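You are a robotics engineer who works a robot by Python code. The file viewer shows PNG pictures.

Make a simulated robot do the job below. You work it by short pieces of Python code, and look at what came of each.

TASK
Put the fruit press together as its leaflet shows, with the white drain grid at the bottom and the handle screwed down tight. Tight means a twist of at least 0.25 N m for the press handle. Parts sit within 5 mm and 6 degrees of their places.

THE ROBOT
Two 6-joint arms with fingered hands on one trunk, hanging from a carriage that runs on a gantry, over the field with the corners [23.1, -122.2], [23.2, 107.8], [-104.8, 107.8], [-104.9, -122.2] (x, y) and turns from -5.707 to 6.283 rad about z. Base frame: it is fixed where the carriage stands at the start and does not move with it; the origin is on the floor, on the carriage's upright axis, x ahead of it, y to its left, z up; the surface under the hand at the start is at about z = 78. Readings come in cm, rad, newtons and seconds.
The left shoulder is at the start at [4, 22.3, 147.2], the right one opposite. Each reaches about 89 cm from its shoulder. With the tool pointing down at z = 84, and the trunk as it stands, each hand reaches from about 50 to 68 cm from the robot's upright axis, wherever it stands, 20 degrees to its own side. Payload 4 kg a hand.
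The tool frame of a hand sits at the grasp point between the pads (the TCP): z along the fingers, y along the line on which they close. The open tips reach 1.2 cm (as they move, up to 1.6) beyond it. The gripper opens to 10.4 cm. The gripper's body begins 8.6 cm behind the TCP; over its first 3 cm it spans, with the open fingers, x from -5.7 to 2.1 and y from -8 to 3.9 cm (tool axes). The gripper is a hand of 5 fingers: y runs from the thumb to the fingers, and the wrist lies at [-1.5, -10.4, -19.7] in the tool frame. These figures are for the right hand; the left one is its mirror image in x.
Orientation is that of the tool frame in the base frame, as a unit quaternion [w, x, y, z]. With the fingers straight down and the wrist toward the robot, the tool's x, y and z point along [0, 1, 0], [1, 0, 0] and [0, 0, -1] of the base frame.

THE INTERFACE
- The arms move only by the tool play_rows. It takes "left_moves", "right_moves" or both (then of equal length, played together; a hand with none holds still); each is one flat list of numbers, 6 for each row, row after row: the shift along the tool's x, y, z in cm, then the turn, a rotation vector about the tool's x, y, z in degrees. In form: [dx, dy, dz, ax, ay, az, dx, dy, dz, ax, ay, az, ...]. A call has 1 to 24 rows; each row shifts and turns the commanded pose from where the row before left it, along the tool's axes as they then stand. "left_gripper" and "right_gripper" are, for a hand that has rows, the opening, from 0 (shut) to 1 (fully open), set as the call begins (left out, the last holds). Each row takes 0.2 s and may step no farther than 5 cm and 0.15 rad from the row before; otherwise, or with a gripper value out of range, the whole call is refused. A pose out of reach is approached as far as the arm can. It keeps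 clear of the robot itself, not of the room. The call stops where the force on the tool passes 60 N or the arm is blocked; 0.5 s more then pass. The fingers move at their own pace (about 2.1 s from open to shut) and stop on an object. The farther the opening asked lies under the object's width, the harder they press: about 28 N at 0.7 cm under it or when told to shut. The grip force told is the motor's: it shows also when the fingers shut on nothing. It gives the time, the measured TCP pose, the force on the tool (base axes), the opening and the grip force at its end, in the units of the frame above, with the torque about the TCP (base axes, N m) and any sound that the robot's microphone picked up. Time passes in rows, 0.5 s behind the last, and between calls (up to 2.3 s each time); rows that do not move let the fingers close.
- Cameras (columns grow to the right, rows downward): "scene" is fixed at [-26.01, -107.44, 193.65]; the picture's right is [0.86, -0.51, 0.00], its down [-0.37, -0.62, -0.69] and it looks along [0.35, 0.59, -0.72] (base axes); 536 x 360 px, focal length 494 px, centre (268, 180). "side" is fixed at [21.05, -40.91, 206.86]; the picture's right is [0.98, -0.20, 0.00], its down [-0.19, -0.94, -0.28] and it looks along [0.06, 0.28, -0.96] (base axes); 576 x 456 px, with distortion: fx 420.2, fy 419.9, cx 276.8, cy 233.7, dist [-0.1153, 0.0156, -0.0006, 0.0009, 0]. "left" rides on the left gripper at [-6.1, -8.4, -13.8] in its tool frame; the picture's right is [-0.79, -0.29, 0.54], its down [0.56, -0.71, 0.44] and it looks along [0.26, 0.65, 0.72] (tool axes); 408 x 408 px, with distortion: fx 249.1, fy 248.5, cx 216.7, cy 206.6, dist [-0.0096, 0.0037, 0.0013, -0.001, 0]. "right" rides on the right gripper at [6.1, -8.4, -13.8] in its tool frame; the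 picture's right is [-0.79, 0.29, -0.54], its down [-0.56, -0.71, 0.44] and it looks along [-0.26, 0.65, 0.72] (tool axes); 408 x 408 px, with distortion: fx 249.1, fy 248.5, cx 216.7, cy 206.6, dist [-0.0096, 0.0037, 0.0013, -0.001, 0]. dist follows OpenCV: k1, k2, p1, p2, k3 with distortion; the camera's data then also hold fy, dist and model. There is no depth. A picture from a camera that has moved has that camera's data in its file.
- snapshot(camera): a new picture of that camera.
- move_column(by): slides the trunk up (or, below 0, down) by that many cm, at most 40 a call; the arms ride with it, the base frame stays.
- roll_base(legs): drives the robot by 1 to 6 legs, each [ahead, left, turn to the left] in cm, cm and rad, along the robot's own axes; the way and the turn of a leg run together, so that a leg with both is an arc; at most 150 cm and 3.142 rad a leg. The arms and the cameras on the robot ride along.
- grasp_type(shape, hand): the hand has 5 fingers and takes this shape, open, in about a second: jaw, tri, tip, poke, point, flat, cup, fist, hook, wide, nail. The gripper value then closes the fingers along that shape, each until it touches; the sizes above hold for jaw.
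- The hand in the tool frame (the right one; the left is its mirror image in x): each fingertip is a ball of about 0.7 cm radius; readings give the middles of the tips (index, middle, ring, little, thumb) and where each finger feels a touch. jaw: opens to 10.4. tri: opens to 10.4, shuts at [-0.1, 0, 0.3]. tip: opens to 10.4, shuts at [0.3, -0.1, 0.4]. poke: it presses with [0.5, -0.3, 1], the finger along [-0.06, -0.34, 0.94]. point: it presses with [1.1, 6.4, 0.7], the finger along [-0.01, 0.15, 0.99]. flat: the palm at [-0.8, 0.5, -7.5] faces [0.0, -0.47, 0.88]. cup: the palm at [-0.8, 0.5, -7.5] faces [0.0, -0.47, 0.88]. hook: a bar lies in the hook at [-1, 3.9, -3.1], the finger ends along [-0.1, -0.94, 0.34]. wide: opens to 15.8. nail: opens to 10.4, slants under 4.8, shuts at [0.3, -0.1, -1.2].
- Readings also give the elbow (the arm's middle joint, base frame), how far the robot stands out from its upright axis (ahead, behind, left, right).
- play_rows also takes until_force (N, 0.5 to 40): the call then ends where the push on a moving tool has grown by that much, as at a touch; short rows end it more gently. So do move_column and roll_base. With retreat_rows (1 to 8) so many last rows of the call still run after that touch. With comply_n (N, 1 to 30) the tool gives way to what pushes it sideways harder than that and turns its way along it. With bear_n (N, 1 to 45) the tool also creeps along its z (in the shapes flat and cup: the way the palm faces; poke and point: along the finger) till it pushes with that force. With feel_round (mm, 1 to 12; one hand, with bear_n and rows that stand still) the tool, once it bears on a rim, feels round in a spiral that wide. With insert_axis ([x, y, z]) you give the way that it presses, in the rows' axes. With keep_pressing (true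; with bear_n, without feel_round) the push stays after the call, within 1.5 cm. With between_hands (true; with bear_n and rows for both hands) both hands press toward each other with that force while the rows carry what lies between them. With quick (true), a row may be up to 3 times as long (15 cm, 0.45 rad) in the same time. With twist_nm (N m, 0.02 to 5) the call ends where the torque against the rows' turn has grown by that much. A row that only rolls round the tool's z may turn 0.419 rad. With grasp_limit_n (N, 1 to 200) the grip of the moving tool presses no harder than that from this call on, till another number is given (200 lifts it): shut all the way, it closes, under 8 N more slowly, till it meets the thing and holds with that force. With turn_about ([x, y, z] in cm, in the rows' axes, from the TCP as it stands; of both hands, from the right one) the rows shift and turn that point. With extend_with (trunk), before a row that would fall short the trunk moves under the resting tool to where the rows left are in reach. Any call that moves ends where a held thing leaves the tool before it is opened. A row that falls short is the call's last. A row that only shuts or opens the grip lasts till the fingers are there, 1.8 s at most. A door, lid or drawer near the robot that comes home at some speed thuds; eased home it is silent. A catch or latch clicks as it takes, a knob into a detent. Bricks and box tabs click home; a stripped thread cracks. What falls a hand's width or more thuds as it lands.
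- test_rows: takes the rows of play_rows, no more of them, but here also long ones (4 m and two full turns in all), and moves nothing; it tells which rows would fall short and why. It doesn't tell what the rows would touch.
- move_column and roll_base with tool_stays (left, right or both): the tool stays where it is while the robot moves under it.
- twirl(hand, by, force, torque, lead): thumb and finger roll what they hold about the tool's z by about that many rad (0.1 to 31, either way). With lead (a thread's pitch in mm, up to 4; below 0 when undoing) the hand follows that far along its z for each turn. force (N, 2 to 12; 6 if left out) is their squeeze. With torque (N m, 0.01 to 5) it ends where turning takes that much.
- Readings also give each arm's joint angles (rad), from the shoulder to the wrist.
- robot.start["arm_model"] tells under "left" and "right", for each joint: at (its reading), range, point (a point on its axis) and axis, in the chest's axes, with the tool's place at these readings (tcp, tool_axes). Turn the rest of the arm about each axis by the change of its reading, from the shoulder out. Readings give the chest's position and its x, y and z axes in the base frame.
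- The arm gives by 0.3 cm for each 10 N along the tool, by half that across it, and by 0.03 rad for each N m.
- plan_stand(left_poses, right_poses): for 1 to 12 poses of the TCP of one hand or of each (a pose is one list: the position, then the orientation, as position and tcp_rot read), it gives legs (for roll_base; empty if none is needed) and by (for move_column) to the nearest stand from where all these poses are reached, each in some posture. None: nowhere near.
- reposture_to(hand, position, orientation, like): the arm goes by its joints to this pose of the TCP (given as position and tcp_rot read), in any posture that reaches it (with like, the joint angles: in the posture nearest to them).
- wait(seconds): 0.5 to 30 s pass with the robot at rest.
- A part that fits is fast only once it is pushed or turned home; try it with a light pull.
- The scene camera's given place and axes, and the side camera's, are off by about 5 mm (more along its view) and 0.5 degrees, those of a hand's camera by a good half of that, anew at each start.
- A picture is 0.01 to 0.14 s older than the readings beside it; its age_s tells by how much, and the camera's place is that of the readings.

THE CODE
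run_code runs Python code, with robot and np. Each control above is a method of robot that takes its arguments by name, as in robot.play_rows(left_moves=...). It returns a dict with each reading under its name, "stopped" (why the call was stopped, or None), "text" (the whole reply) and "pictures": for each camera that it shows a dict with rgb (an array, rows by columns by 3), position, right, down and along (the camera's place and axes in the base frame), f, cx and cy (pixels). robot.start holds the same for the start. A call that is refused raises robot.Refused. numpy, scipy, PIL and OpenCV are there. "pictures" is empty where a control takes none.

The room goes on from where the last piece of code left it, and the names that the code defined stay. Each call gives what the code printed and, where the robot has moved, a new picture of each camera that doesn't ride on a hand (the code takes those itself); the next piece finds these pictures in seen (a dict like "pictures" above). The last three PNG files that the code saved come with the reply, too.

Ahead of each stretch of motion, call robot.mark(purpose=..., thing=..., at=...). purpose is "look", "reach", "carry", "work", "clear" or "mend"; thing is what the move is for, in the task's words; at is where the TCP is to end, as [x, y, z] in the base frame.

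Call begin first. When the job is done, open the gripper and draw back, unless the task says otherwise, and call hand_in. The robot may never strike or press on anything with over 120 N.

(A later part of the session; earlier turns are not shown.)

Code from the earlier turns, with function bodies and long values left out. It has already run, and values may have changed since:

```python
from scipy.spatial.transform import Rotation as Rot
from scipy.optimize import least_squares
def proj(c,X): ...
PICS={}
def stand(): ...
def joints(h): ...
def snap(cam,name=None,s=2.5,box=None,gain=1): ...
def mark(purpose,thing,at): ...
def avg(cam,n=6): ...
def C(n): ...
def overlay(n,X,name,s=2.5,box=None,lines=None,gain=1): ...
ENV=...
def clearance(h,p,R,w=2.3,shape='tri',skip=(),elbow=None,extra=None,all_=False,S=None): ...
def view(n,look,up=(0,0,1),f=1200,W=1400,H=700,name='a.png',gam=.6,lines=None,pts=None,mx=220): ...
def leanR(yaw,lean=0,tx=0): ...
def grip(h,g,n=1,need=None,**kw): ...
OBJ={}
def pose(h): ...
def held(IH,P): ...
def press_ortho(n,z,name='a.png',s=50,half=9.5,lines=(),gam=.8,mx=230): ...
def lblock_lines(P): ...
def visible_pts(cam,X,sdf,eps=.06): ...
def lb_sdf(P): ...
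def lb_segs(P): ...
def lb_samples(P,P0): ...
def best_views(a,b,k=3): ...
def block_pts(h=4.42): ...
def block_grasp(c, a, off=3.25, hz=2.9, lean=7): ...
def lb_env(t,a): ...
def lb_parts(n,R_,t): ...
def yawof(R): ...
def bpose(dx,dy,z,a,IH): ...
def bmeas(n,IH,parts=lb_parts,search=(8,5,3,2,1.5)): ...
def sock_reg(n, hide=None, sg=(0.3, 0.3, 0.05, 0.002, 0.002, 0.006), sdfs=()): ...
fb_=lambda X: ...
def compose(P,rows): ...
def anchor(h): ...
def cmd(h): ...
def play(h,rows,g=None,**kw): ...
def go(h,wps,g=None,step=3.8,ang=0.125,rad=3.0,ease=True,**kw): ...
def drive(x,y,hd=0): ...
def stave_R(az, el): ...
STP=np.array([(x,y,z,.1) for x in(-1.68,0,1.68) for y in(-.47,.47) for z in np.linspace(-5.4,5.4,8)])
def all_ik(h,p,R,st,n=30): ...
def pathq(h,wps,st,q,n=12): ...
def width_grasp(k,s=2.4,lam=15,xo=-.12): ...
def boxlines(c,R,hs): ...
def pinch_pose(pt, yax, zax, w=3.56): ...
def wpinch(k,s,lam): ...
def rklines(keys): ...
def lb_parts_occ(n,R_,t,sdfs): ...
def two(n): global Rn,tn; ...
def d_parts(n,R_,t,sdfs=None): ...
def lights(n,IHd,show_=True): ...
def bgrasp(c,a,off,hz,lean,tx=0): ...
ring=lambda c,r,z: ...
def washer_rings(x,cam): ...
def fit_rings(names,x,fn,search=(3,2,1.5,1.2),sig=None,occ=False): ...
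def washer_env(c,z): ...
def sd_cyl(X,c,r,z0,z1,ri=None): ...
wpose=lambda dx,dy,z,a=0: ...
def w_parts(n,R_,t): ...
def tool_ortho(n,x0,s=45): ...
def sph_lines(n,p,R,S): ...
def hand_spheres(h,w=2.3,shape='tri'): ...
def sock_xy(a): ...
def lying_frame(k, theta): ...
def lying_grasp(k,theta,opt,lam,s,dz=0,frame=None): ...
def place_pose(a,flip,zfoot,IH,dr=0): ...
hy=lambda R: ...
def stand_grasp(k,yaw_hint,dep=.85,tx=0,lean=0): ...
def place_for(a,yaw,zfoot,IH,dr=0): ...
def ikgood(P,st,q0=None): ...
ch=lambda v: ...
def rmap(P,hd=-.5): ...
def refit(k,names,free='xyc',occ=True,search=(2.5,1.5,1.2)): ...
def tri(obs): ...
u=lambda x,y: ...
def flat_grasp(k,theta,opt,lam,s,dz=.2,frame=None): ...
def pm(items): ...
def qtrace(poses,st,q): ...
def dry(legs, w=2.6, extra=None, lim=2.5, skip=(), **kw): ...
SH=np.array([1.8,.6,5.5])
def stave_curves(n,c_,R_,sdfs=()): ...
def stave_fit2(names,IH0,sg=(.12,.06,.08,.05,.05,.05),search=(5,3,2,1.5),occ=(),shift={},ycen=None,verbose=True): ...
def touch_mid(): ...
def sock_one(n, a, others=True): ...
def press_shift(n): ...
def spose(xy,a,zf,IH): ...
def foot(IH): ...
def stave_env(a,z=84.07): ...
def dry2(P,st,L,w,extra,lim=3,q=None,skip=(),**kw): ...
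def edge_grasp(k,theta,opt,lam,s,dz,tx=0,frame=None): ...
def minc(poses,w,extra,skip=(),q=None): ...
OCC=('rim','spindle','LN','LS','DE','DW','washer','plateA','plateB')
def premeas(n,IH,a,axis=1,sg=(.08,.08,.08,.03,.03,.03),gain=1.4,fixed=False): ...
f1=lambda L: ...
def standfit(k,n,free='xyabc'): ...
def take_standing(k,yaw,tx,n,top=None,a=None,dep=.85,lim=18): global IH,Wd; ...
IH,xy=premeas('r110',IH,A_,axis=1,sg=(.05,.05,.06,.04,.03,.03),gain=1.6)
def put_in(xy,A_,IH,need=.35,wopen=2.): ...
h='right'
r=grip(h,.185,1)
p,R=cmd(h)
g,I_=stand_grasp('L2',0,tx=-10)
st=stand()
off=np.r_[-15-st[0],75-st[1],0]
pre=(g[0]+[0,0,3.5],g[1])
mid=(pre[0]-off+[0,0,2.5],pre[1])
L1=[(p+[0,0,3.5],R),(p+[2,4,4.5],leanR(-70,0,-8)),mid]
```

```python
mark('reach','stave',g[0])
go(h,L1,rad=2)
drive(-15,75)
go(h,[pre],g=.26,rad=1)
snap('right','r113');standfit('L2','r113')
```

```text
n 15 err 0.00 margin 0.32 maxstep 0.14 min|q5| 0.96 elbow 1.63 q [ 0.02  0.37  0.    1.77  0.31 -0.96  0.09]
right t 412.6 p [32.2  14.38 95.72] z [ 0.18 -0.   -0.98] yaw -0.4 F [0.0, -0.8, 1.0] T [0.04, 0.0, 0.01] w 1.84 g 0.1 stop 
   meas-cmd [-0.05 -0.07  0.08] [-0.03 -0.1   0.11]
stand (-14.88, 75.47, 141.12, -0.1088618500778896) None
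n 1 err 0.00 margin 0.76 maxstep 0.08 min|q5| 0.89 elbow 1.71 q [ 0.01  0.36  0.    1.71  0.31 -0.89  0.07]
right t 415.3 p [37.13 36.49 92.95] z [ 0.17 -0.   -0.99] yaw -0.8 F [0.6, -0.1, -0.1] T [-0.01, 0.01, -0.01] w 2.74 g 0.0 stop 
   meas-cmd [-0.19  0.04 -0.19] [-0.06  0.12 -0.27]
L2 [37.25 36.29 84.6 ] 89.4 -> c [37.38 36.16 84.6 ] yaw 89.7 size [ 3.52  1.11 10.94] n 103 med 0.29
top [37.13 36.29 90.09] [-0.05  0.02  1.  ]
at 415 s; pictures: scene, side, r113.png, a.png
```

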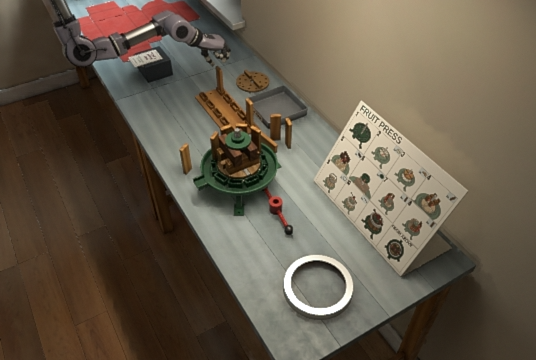

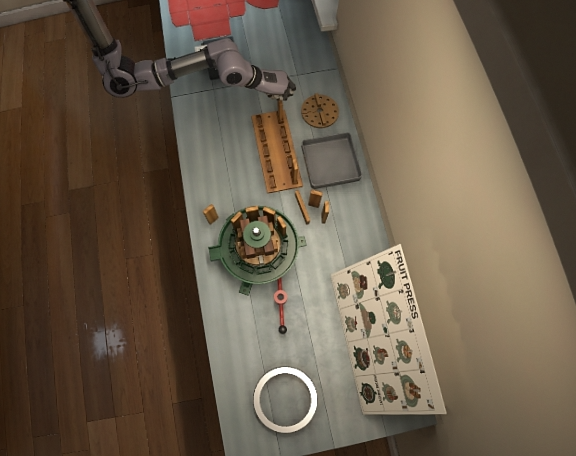

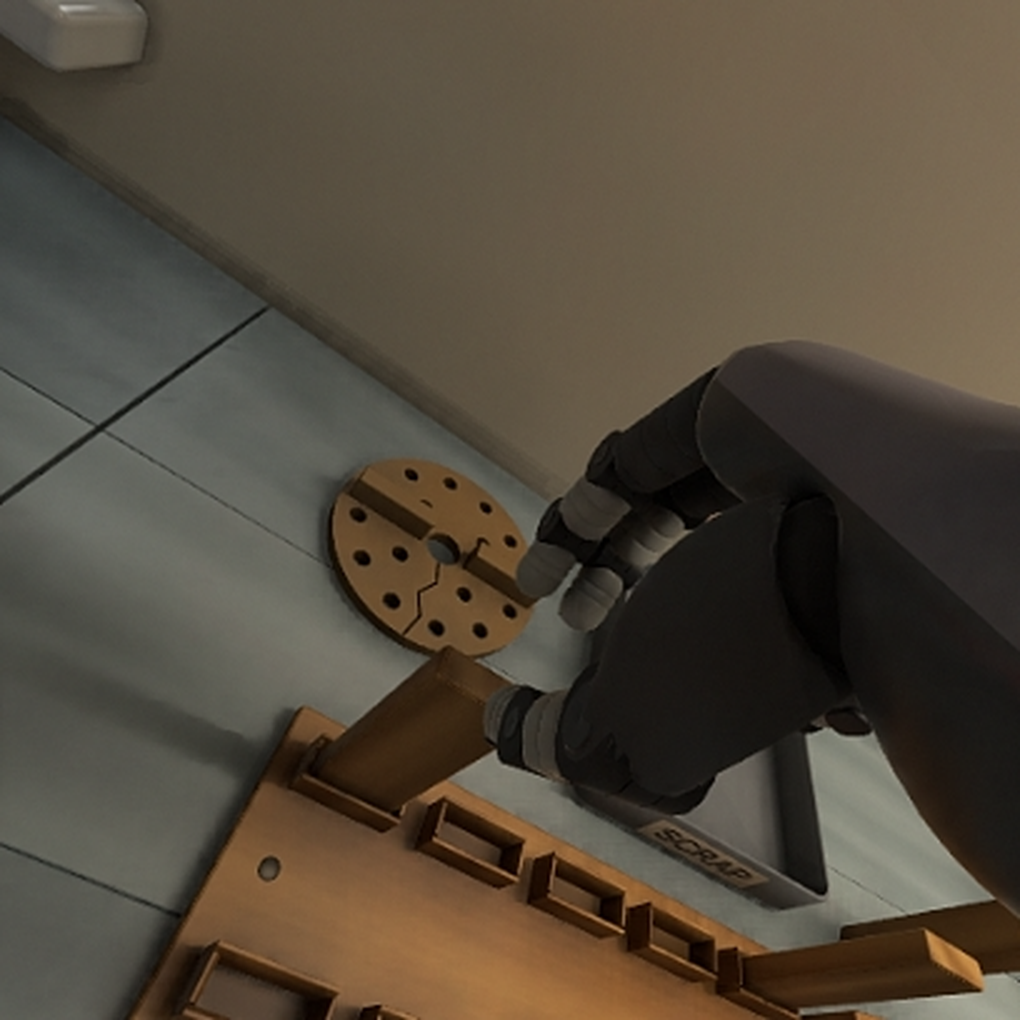

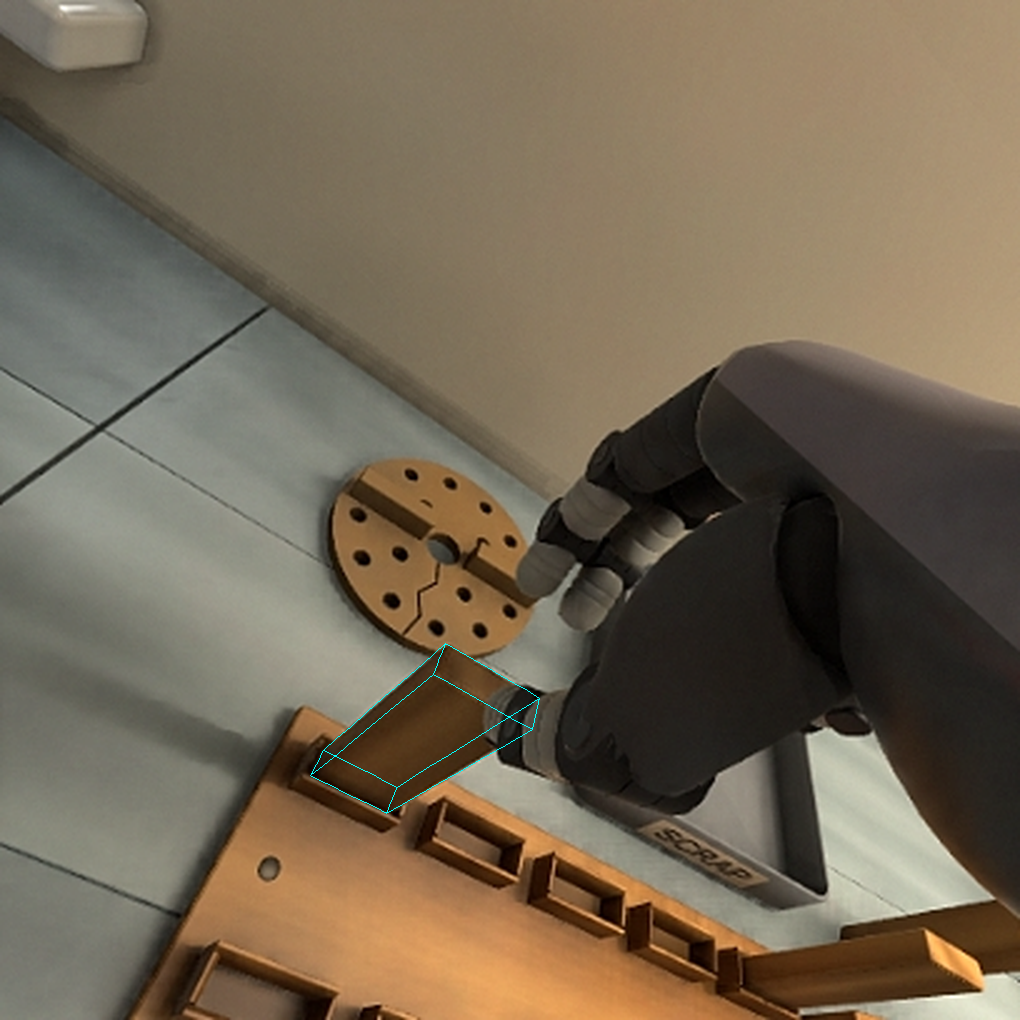

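```python
take_standing('L2',0,-10,'r114',top=(37.15,36.29,90.09),a=89.6)
```

```text
n 5 err 0.01 margin 0.74 maxstep 0.03 min|q5| 0.79 elbow 1.60 q [ 0.01  0.34  0.    1.6   0.32 -0.79  0.02]
right t 416.5 p [36.96 36.52 89.7 ] z [ 0.17  0.   -0.99] yaw -0.3 F [0.2, -0.2, -0.1] T [0.04, -0.02, -0.01] w 2.8 g 0.0 stop 
   meas-cmd [-0.2   0.13  0.07] [0.08 0.17 0.08]
[[0.97, -1.93, 5.01], [-0.77, -1.85, 5.01], [0.22, 2.21, 4.42]]
right t 418.2 p [36.96 36.48 89.72] z [ 0.17 -0.   -0.99] yaw -0.3 F [0.3, 0.3, -1.0] T [-0.04, 0.06, 0.01] w 0.53 g 17.7 stop 
    right_touch: [[0.64, 0.48, 0.33], [-0.95, 0.45, 0.4], -, -, [-0.16, -0.78, 0.36]]
   meas-cmd [-0.14  0.05  0.07] [-0.03  0.12  0.05]
[[0.78, -0.69, 4.88], [-0.77, -0.73, 4.85], [0.13, 1.32, 4.63]]
in hand dx [-0.08 -0.25 -0.01] deg [-2.5   0.86 -2.17] | axis [-0.04 -0.01  1.  ] foot [37.35 36.3  79.07] +- [0.15 0.09 0.08] yaw 91.9 n 128
at 418 s; pictures: scene, side, r114.png, a.png
```

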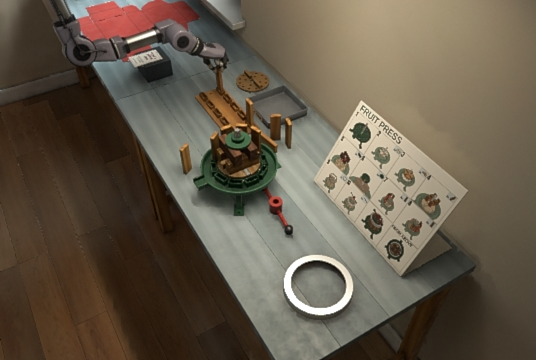

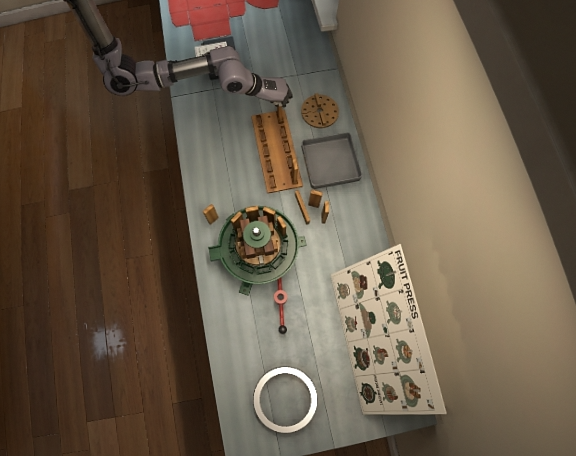

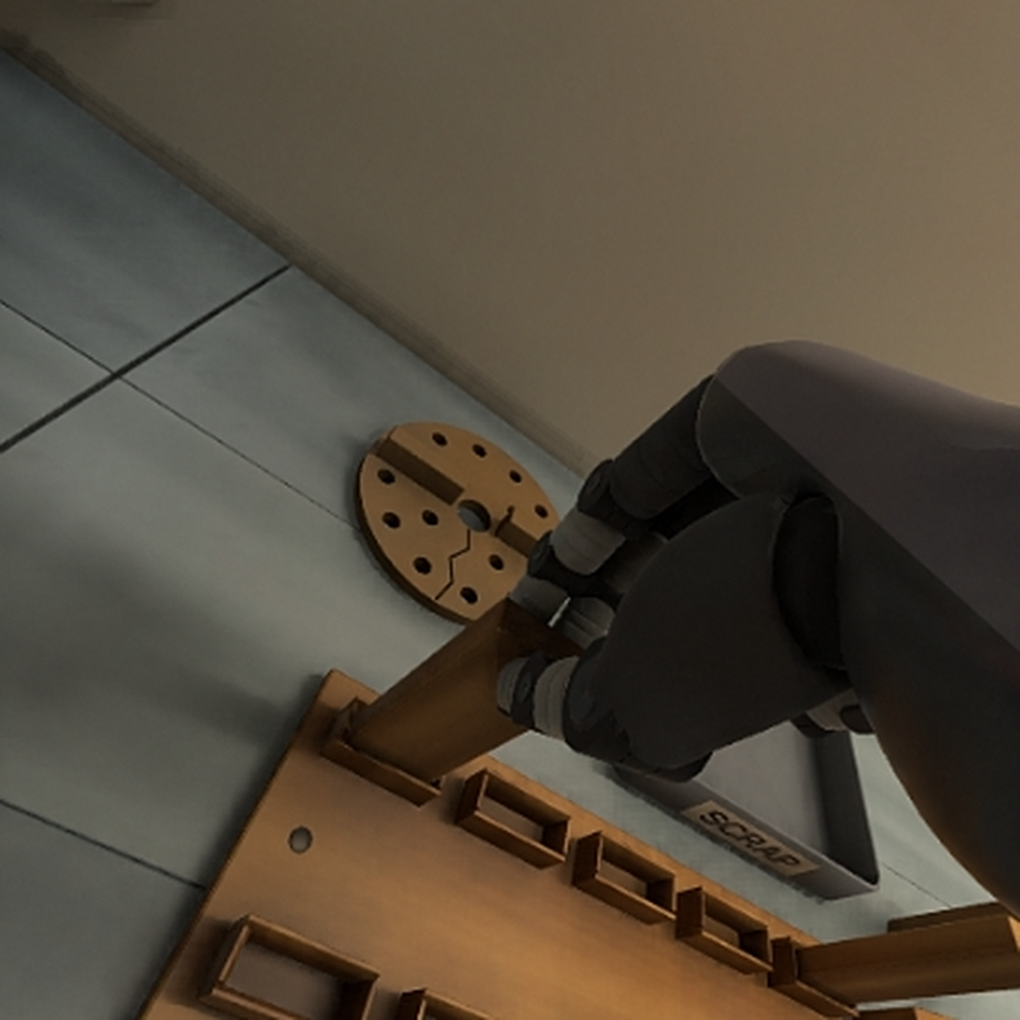

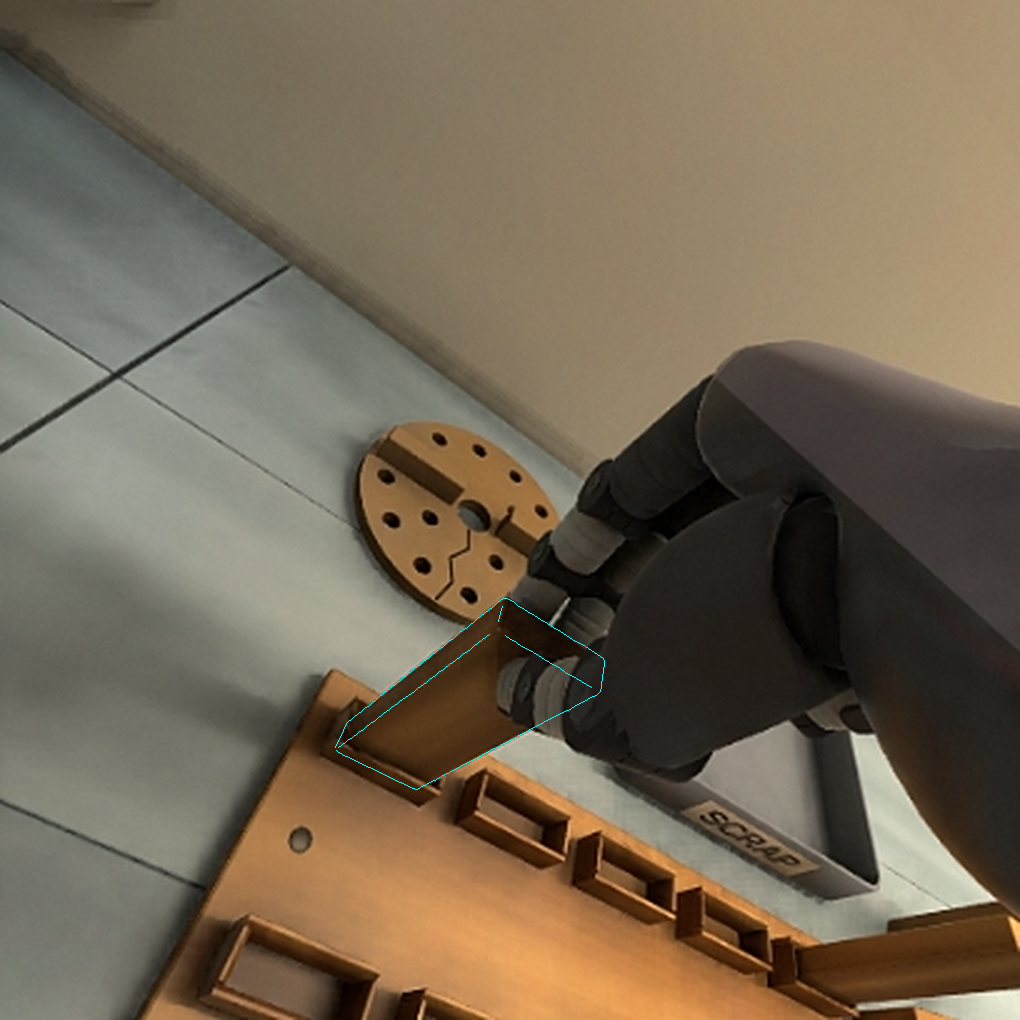

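```python
A_,YW=162,-18
p,R=cmd(h);ex=held(IH,STP)
P1=place_for(A_,YW,90.5,IH,dr=3.5);P2=place_for(A_,YW,87.3,IH,dr=.1)
print(P1[0],P2[0])
L1=[(p+[0,0,3],R),(p+[-1,0,12.2],R)]
L2_=[(P1[0]+[0,3,1],P1[1]),P1,place_for(A_,YW,88.2,IH,dr=1),P2]
dry([L1,('drive',-38,46),L2_],w=.6,extra=ex,lim=2.5)
```

```text
[ 10.91  -4.52 101.16] [14.14 -5.57 97.96]
5 rows clear {'rack': (1.92, 'sph49', 'row0'), 'rackE': (0.52, 'sph49', 'row0')}
   e 0.00 margin 0.55 q1 0.36..0.50 q3 1.66..1.96 q5 -1.10..-0.84 dj 0.11
drive {'Sc': 2.94} -> [ 13.    6.8 101.9]
7 rows clear {'Sc': (2.48, 'sph81', 'row1'), 'sockets': (1.0, 'sph41', 'row6'), 'plateB': (0.98, 'sph57', 'row6'), 'LN': (1.42, 'sph73', 'row6'), 's126': (1.19, 'sph73', 'row6'), 'spindle': (2.37, 'sph6', 'row6'), 'washer': (2.36, 'sph5', 'row6')}
   e 0.00 margin 0.56 q1 0.52..0.68 q3 1.64..1.96 q5 -1.12..-0.98 dj 0.12
at 418 s; pictures: none, as the robot has not moved
```

```python
mark('carry','stave',place_for(A_,YW,84.4,IH)[0])
go(h,L1,rad=2,step=3.)
drive(-38,46)
go(h,L2_,rad=2,step=3.)
IH,xy=premeas('r115',IH,A_,axis=1)
```

```text
n 6 err 0.00 margin 0.55 maxstep 0.08 min|q5| 0.83 elbow 1.65 q [-0.01  0.5   0.    1.96  0.37 -1.1   0.21]
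right t 420.0 p [ 35.98  36.33 101.86] z [ 0.17  0.   -0.98] yaw -0.3 F [-0.3, -0.5, -0.4] T [0.02, -0.01, -0.02] w 0.35 g 18.6 stop 
    right_touch: [[0.79, 0.5, 0.34], [-1.01, 0.4, 0.41], -, -, [-0.02, -0.8, 0.45]]
   meas-cmd [-0.1  -0.11  0.  ] [ 0.03 -0.01  0.08]
stand (-38.15, 45.47, 141.13, 0.051566187638906434) None
n 7 err 0.00 margin 0.55 maxstep 0.14 min|q5| 0.99 elbow 1.65 q [ 0.06  0.6   0.    1.65  0.26 -0.99  0.48]
right t 424.6 p [14.18 -5.55 97.93] z [ 0.12 -0.05 -0.99] yaw -19.9 F [1.2, -0.2, -0.4] T [0.01, 0.01, -0.02] w 0.42 g 18.0 stop 
    right_touch: [[0.67, 0.4, 0.43], [-1.01, 0.34, 0.31], -, -, [0.0, -0.77, 0.27]]
   meas-cmd [ 0.04  0.02 -0.03] [ 0.17 -0.09  0.25]
in hand dx [ 0.08 -0.05 -0.01] deg [-0.17  2.02  1.46] | axis [-0.02 -0.04  1.  ] foot [14.19 -5.29 87.27] +- [0.03 0.04 0.07] yaw 71.1 n 176
shift [ 0.1   0.   -0.07] deg [ 0.03 -0.03 -0.13] n 172
socket [14.17 -5.83] [ 0.1   0.   -0.07] foot-socket radial, tangential [ 0.15 -0.51]
at 425 s; pictures: scene, side, r115.png, a.png
```

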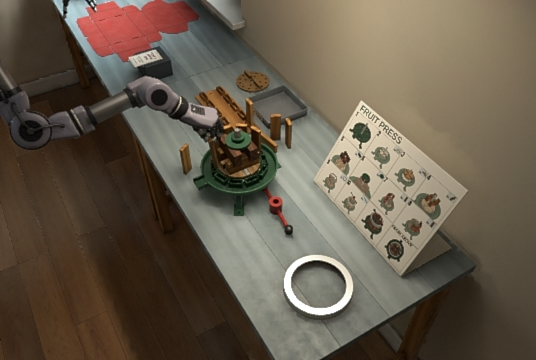

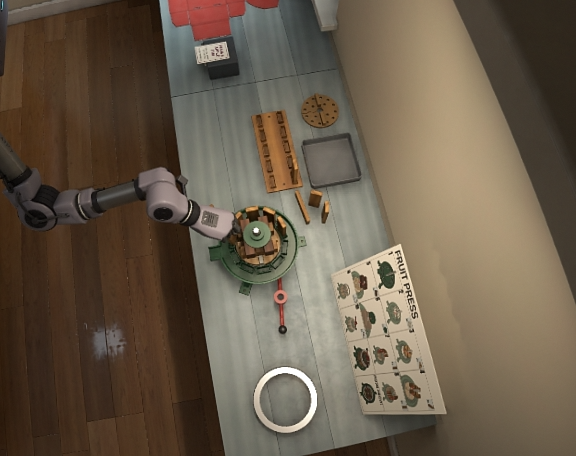

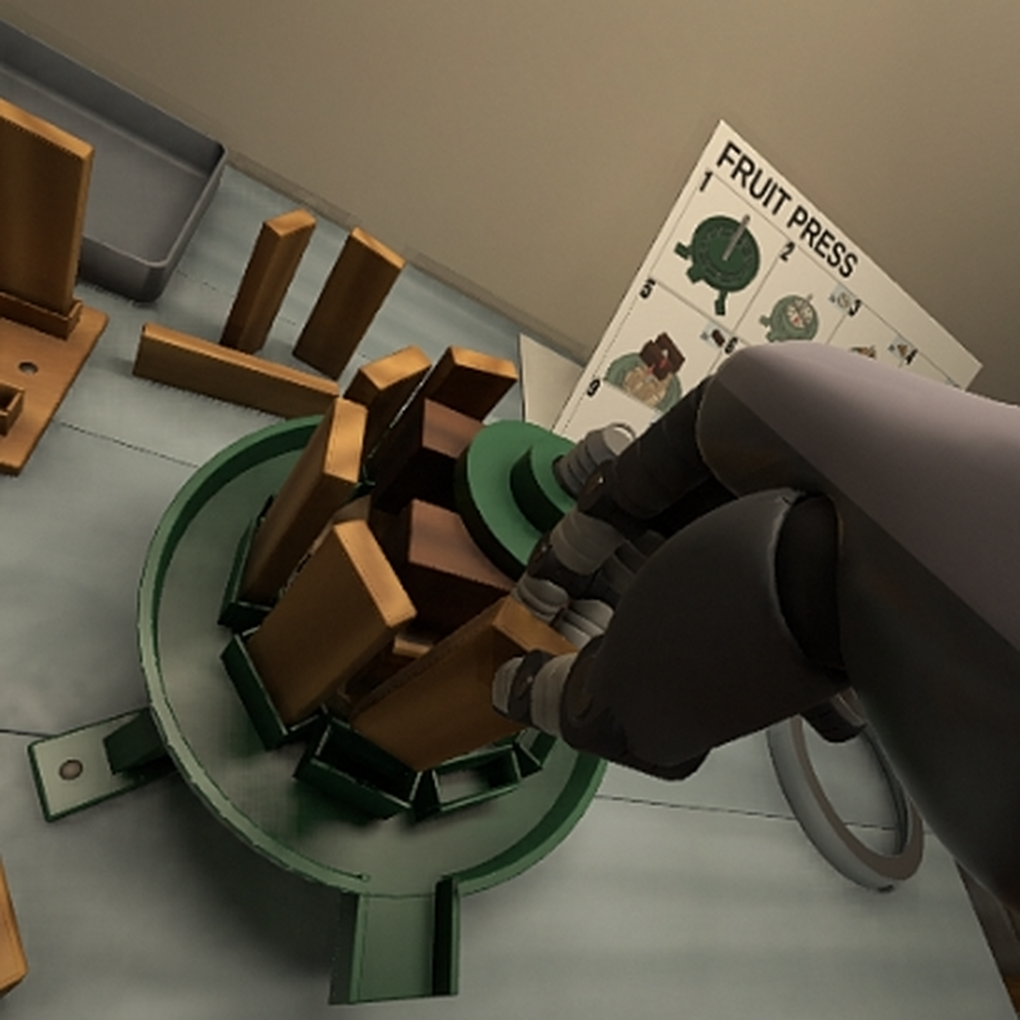

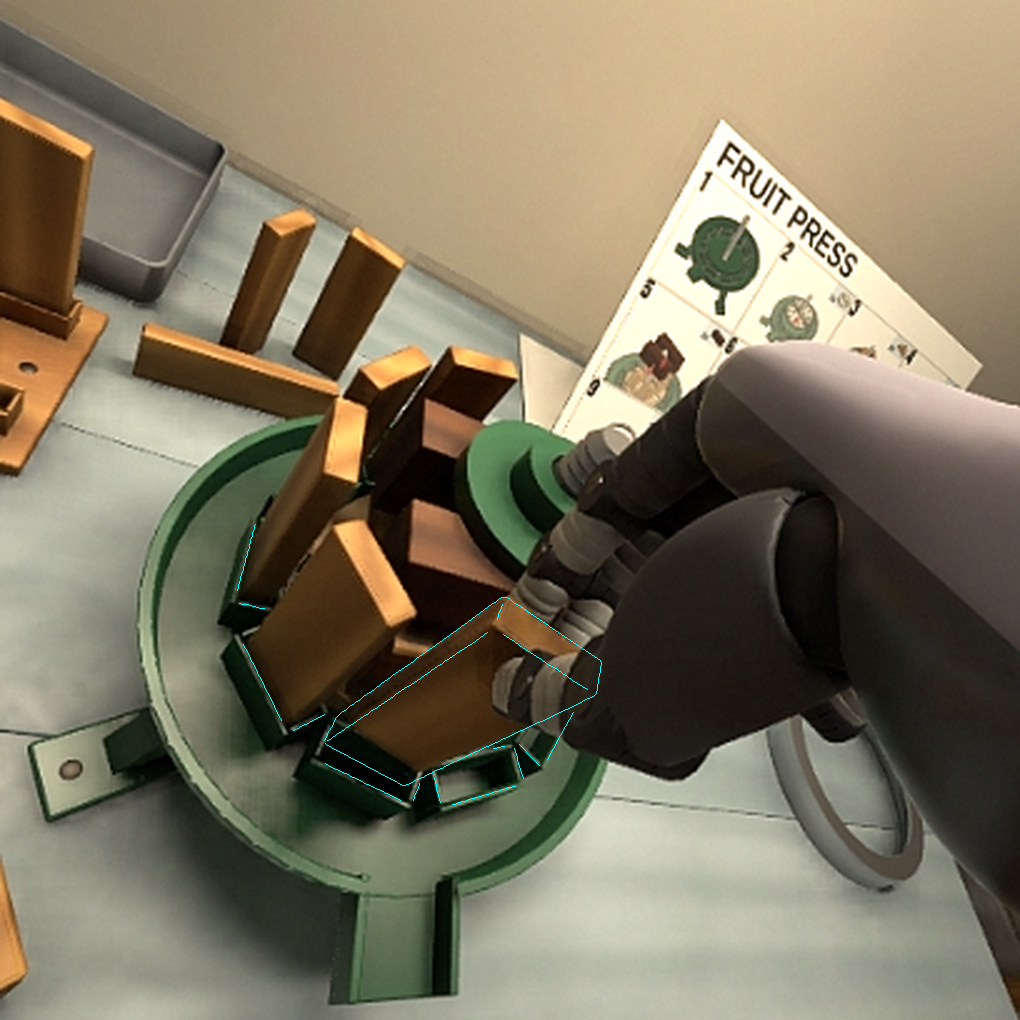

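```python
import inspect
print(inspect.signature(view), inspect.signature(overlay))
IHb=IH
def rotIH(IH0,deg):
    g_=np.array([0,0,.35]);Q=Rot.from_rotvec(np.radians(deg)).as_matrix();return Q@IH0[0],Q@(IH0[1]-g_)+g_
n='r115';tp,tR=PICS[n]['tp'],PICS[n]['tR']
for d in (-6,-4,-2,0,2,4,6):
    I_=rotIH(IHb,[d,0,0]);c_=tp+tR@I_[1];R_=tR@I_[0]
    pts=np.array([c_+R_@[sx*1.78,sy*.57,-5.49] for sx in(-1,1) for sy in(-1,1)])
    print(d,(proj(C(n),pts)*2.5).round(0).tolist(),(c_-5.5*R_[:,2]).round(2))
overlay(n,(110,220,250,340),'a.png',7,None,[],1.8)
```

```text
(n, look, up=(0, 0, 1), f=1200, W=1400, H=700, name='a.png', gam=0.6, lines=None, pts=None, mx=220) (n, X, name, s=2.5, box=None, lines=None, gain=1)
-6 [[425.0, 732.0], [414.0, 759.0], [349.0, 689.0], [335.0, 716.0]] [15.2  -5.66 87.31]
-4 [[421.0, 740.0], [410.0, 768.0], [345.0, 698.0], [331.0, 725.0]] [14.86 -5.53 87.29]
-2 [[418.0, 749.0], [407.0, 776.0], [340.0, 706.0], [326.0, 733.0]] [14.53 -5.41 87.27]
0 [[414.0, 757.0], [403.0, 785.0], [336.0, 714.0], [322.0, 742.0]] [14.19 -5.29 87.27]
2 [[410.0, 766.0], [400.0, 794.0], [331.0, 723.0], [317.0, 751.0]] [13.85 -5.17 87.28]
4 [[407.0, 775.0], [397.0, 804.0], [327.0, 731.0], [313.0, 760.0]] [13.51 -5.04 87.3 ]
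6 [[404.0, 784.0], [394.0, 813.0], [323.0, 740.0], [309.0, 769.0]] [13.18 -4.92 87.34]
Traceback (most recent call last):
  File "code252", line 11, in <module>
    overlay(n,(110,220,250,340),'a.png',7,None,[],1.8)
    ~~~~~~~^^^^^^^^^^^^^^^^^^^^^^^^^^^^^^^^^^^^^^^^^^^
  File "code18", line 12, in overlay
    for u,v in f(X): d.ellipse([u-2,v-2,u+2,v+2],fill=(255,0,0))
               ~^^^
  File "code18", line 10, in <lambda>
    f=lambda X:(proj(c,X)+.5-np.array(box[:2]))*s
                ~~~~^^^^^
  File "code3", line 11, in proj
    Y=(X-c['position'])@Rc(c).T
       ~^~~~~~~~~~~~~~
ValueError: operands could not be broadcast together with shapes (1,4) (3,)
at 425 s; pictures: none, as the robot has not moved
```

```python
overlay(n,None,'a.png',7,(110,220,250,340),[],2.0)
PICS['SDr115']=avg('side',6);PICS['SCr115']=avg('scene',6)
c_=tp+tR@IHb[1];R_=tR@IHb[0]
u=proj(C('SCr115'),c_[None])[0];print(u)
overlay('SCr115',None,'b.png',12,(int(u[0])-35,int(u[1])-30,int(u[0])+35,int(u[1])+30),boxlines(c_,R_,SH),1.5)
```

```text
[211.31 150.52]
at 425 s; pictures: a.png, b.png
```

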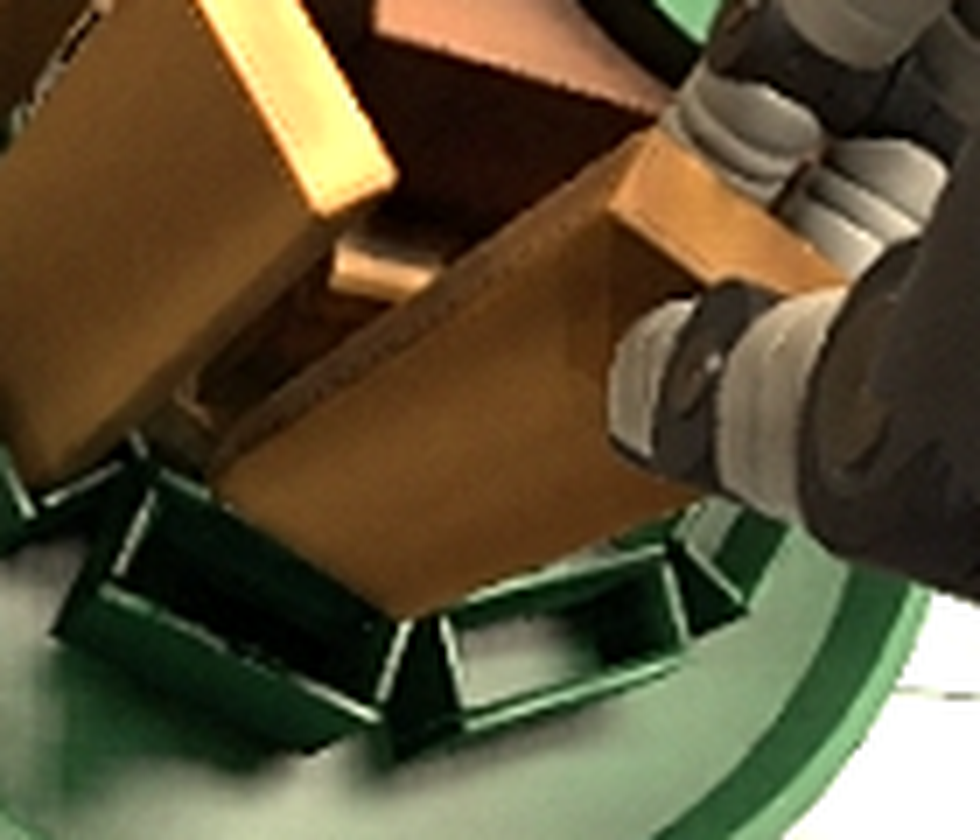

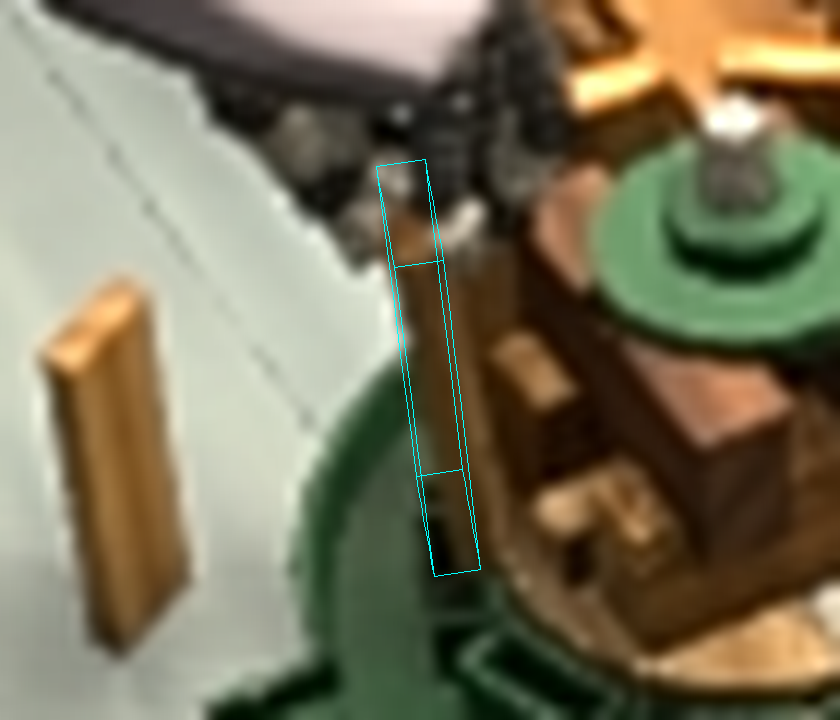

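```python
def corner_init(n,IH0,UV,sg=(.1,.1,.1,.15,.15,.05)):
    tp,tR=PICS[n]['tp'],PICS[n]['tR'];g_=np.array([0,0,.35]);c=C(n)
    def mk(x): Q=Rot.from_rotvec(x[3:]).as_matrix();return Q@IH0[0],Q@(IH0[1]-g_)+g_+x[:3]
    K=np.array([[sx*1.78,sy*.57,sz*5.49] for sx in(-1,1) for sy in(-1,1) for sz in(-1,1)])
    def pr(x): a,b=mk(x);return proj(c,tp+(b+K@a.T)@tR.T)
    idx=[i for i,_ in UV];U=np.array([u for _,u in UV])-.5
    s=least_squares(lambda x:np.r_[((pr(x)[idx]-U)/.5).ravel(),x/np.array(sg)],np.zeros(6));print(s.x[:3],np.degrees(s.x[3:]),(pr(s.x)[idx]-U).round(1).tolist());return mk(s.x)
K=np.array([[sx*1.78,sy*.57,sz*5.49] for sx in(-1,1) for sy in(-1,1) for sz in(-1,1)])
print([(i,u.round(0).tolist()) for i,u in enumerate(proj(C(n),tp+(IHb[1]+K@IHb[0].T)@tR.T))])
z=lambda u,v:(110+u/7,220+v/7)
I1=corner_init(n,IHb,[(6,z(205,490)),(2,z(398,622)),(7,z(610,205)),(5,z(652,128))])
occ=OCC+tuple(k for k in ENV if k[0]=='s' and k[1:].isdigit())
I2,Wd,Ls=stave_fit2([n,'SCr115','SDr115'],I1,sg=(.08,.08,.08,.02,.02,.03),search=(2,1.5,1.2),occ=occ,ycen=(1,touch_mid()))
overlay(n,None,'a.png',7,(110,220,250,340),Ls,2.0)
overlay('SCr115',None,'b.png',12,(int(u[0])-35,int(u[1])-30,int(u[0])+35,int(u[1])+30),boxlines(*Wd,SH),1.5)
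```

```text
[(0, [166.0, 303.0]), (1, [241.0, 264.0]), (2, [161.0, 314.0]), (3, [238.0, 278.0]), (4, [134.0, 286.0]), (5, [202.0, 237.0]), (6, [129.0, 297.0]), (7, [197.0, 251.0])]
[-0.09  0.06  0.07] [-4.61 -2.68  5.55] [[-1.2, -0.6], [1.2, 0.5], [-0.3, 0.9], [0.3, -0.9]]
in hand dx [ 0.05 -0.04 -0.04] deg [ 0.08 -0.16 -0.38] | axis [-0.08  0.03  1.  ] foot [14.83 -6.   87.27] +- [0.02 0.03 0.06] yaw 65.7 n 347
at 425 s; pictures: a.png, b.png
```

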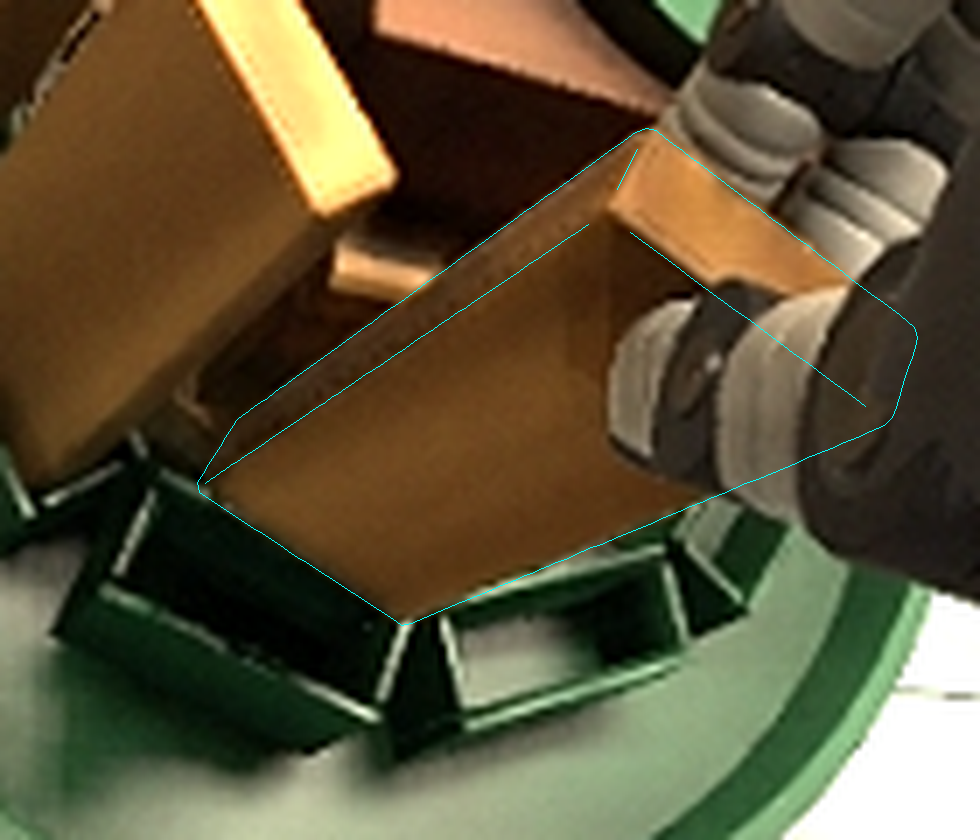

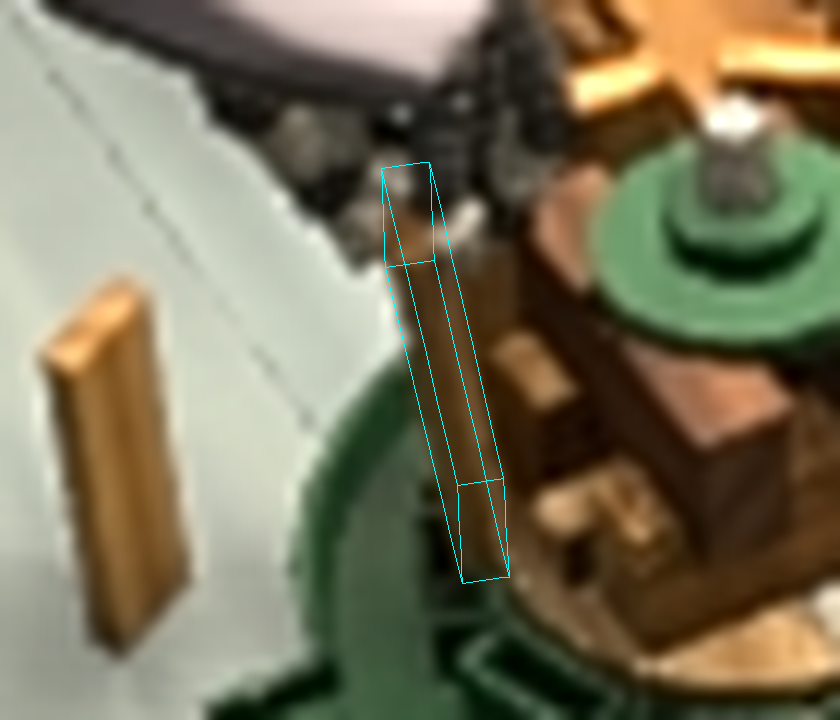

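```python
IH=I2
P_=spose(xy*.7+sock_xy(A_)*.3,A_,86.85,IH);print(P_[0],hy(P_[1]),P_[1][:,2])
print(clearance(h,*P_,w=.6,extra=held(IH,STP),all_=1.5))
go(h,[P_],step=.5,ang=.04,rad=0,ease=False)
IH,xy=premeas('r116',IH,A_,axis=1,sg=(.08,.08,.08,.03,.03,.04))
overlay('r116',None,'b.png',7,(110,220,250,340),[],2.0)
```

```text
[14.35 -5.66 97.54] -13.60984085853528 [ 0.04 -0.02 -1.  ]
{'sockets': (0.55, 41), 'plateB': (0.62, 57), 'LN': (1.26, 73), 's126': (1.1, 73)}
n 4 err 0.00 margin 0.88 maxstep 0.05 min|q5| 1.00 elbow 1.60 q [ 0.12  0.62  0.    1.6   0.44 -1.05  0.29]
right t 425.9 p [14.2  -5.66 97.57] z [ 0.04 -0.02 -1.  ] yaw -13.5 F [-0.5, -0.3, -0.4] T [-0.02, 0.01, 0.02] w 0.49 g 17.8 stop 
    right_touch: [[0.73, 0.42, 0.45], [-1.02, 0.31, 0.31], -, -, [-0.07, -0.79, 0.32]]
   meas-cmd [-0.15  0.    0.04] [-0.29  0.11  0.14]
in hand dx [-0.02 -0.04  0.01] deg [ 1.24  0.92 -0.89] | axis [ 0.02 -0.01  1.  ] foot [13.75 -5.69 86.88] +- [0.03 0.04 0.07] yaw 73.1 n 175
shift [ 0.17 -0.03 -0.02] deg [ 0.01 -0.01 -0.  ] n 140
socket [14.24 -5.86] [ 0.17 -0.03 -0.02] foot-socket radial, tangential [ 0.52 -0.01]
at 426 s; pictures: scene, side, r116.png, a.png, b.png
```

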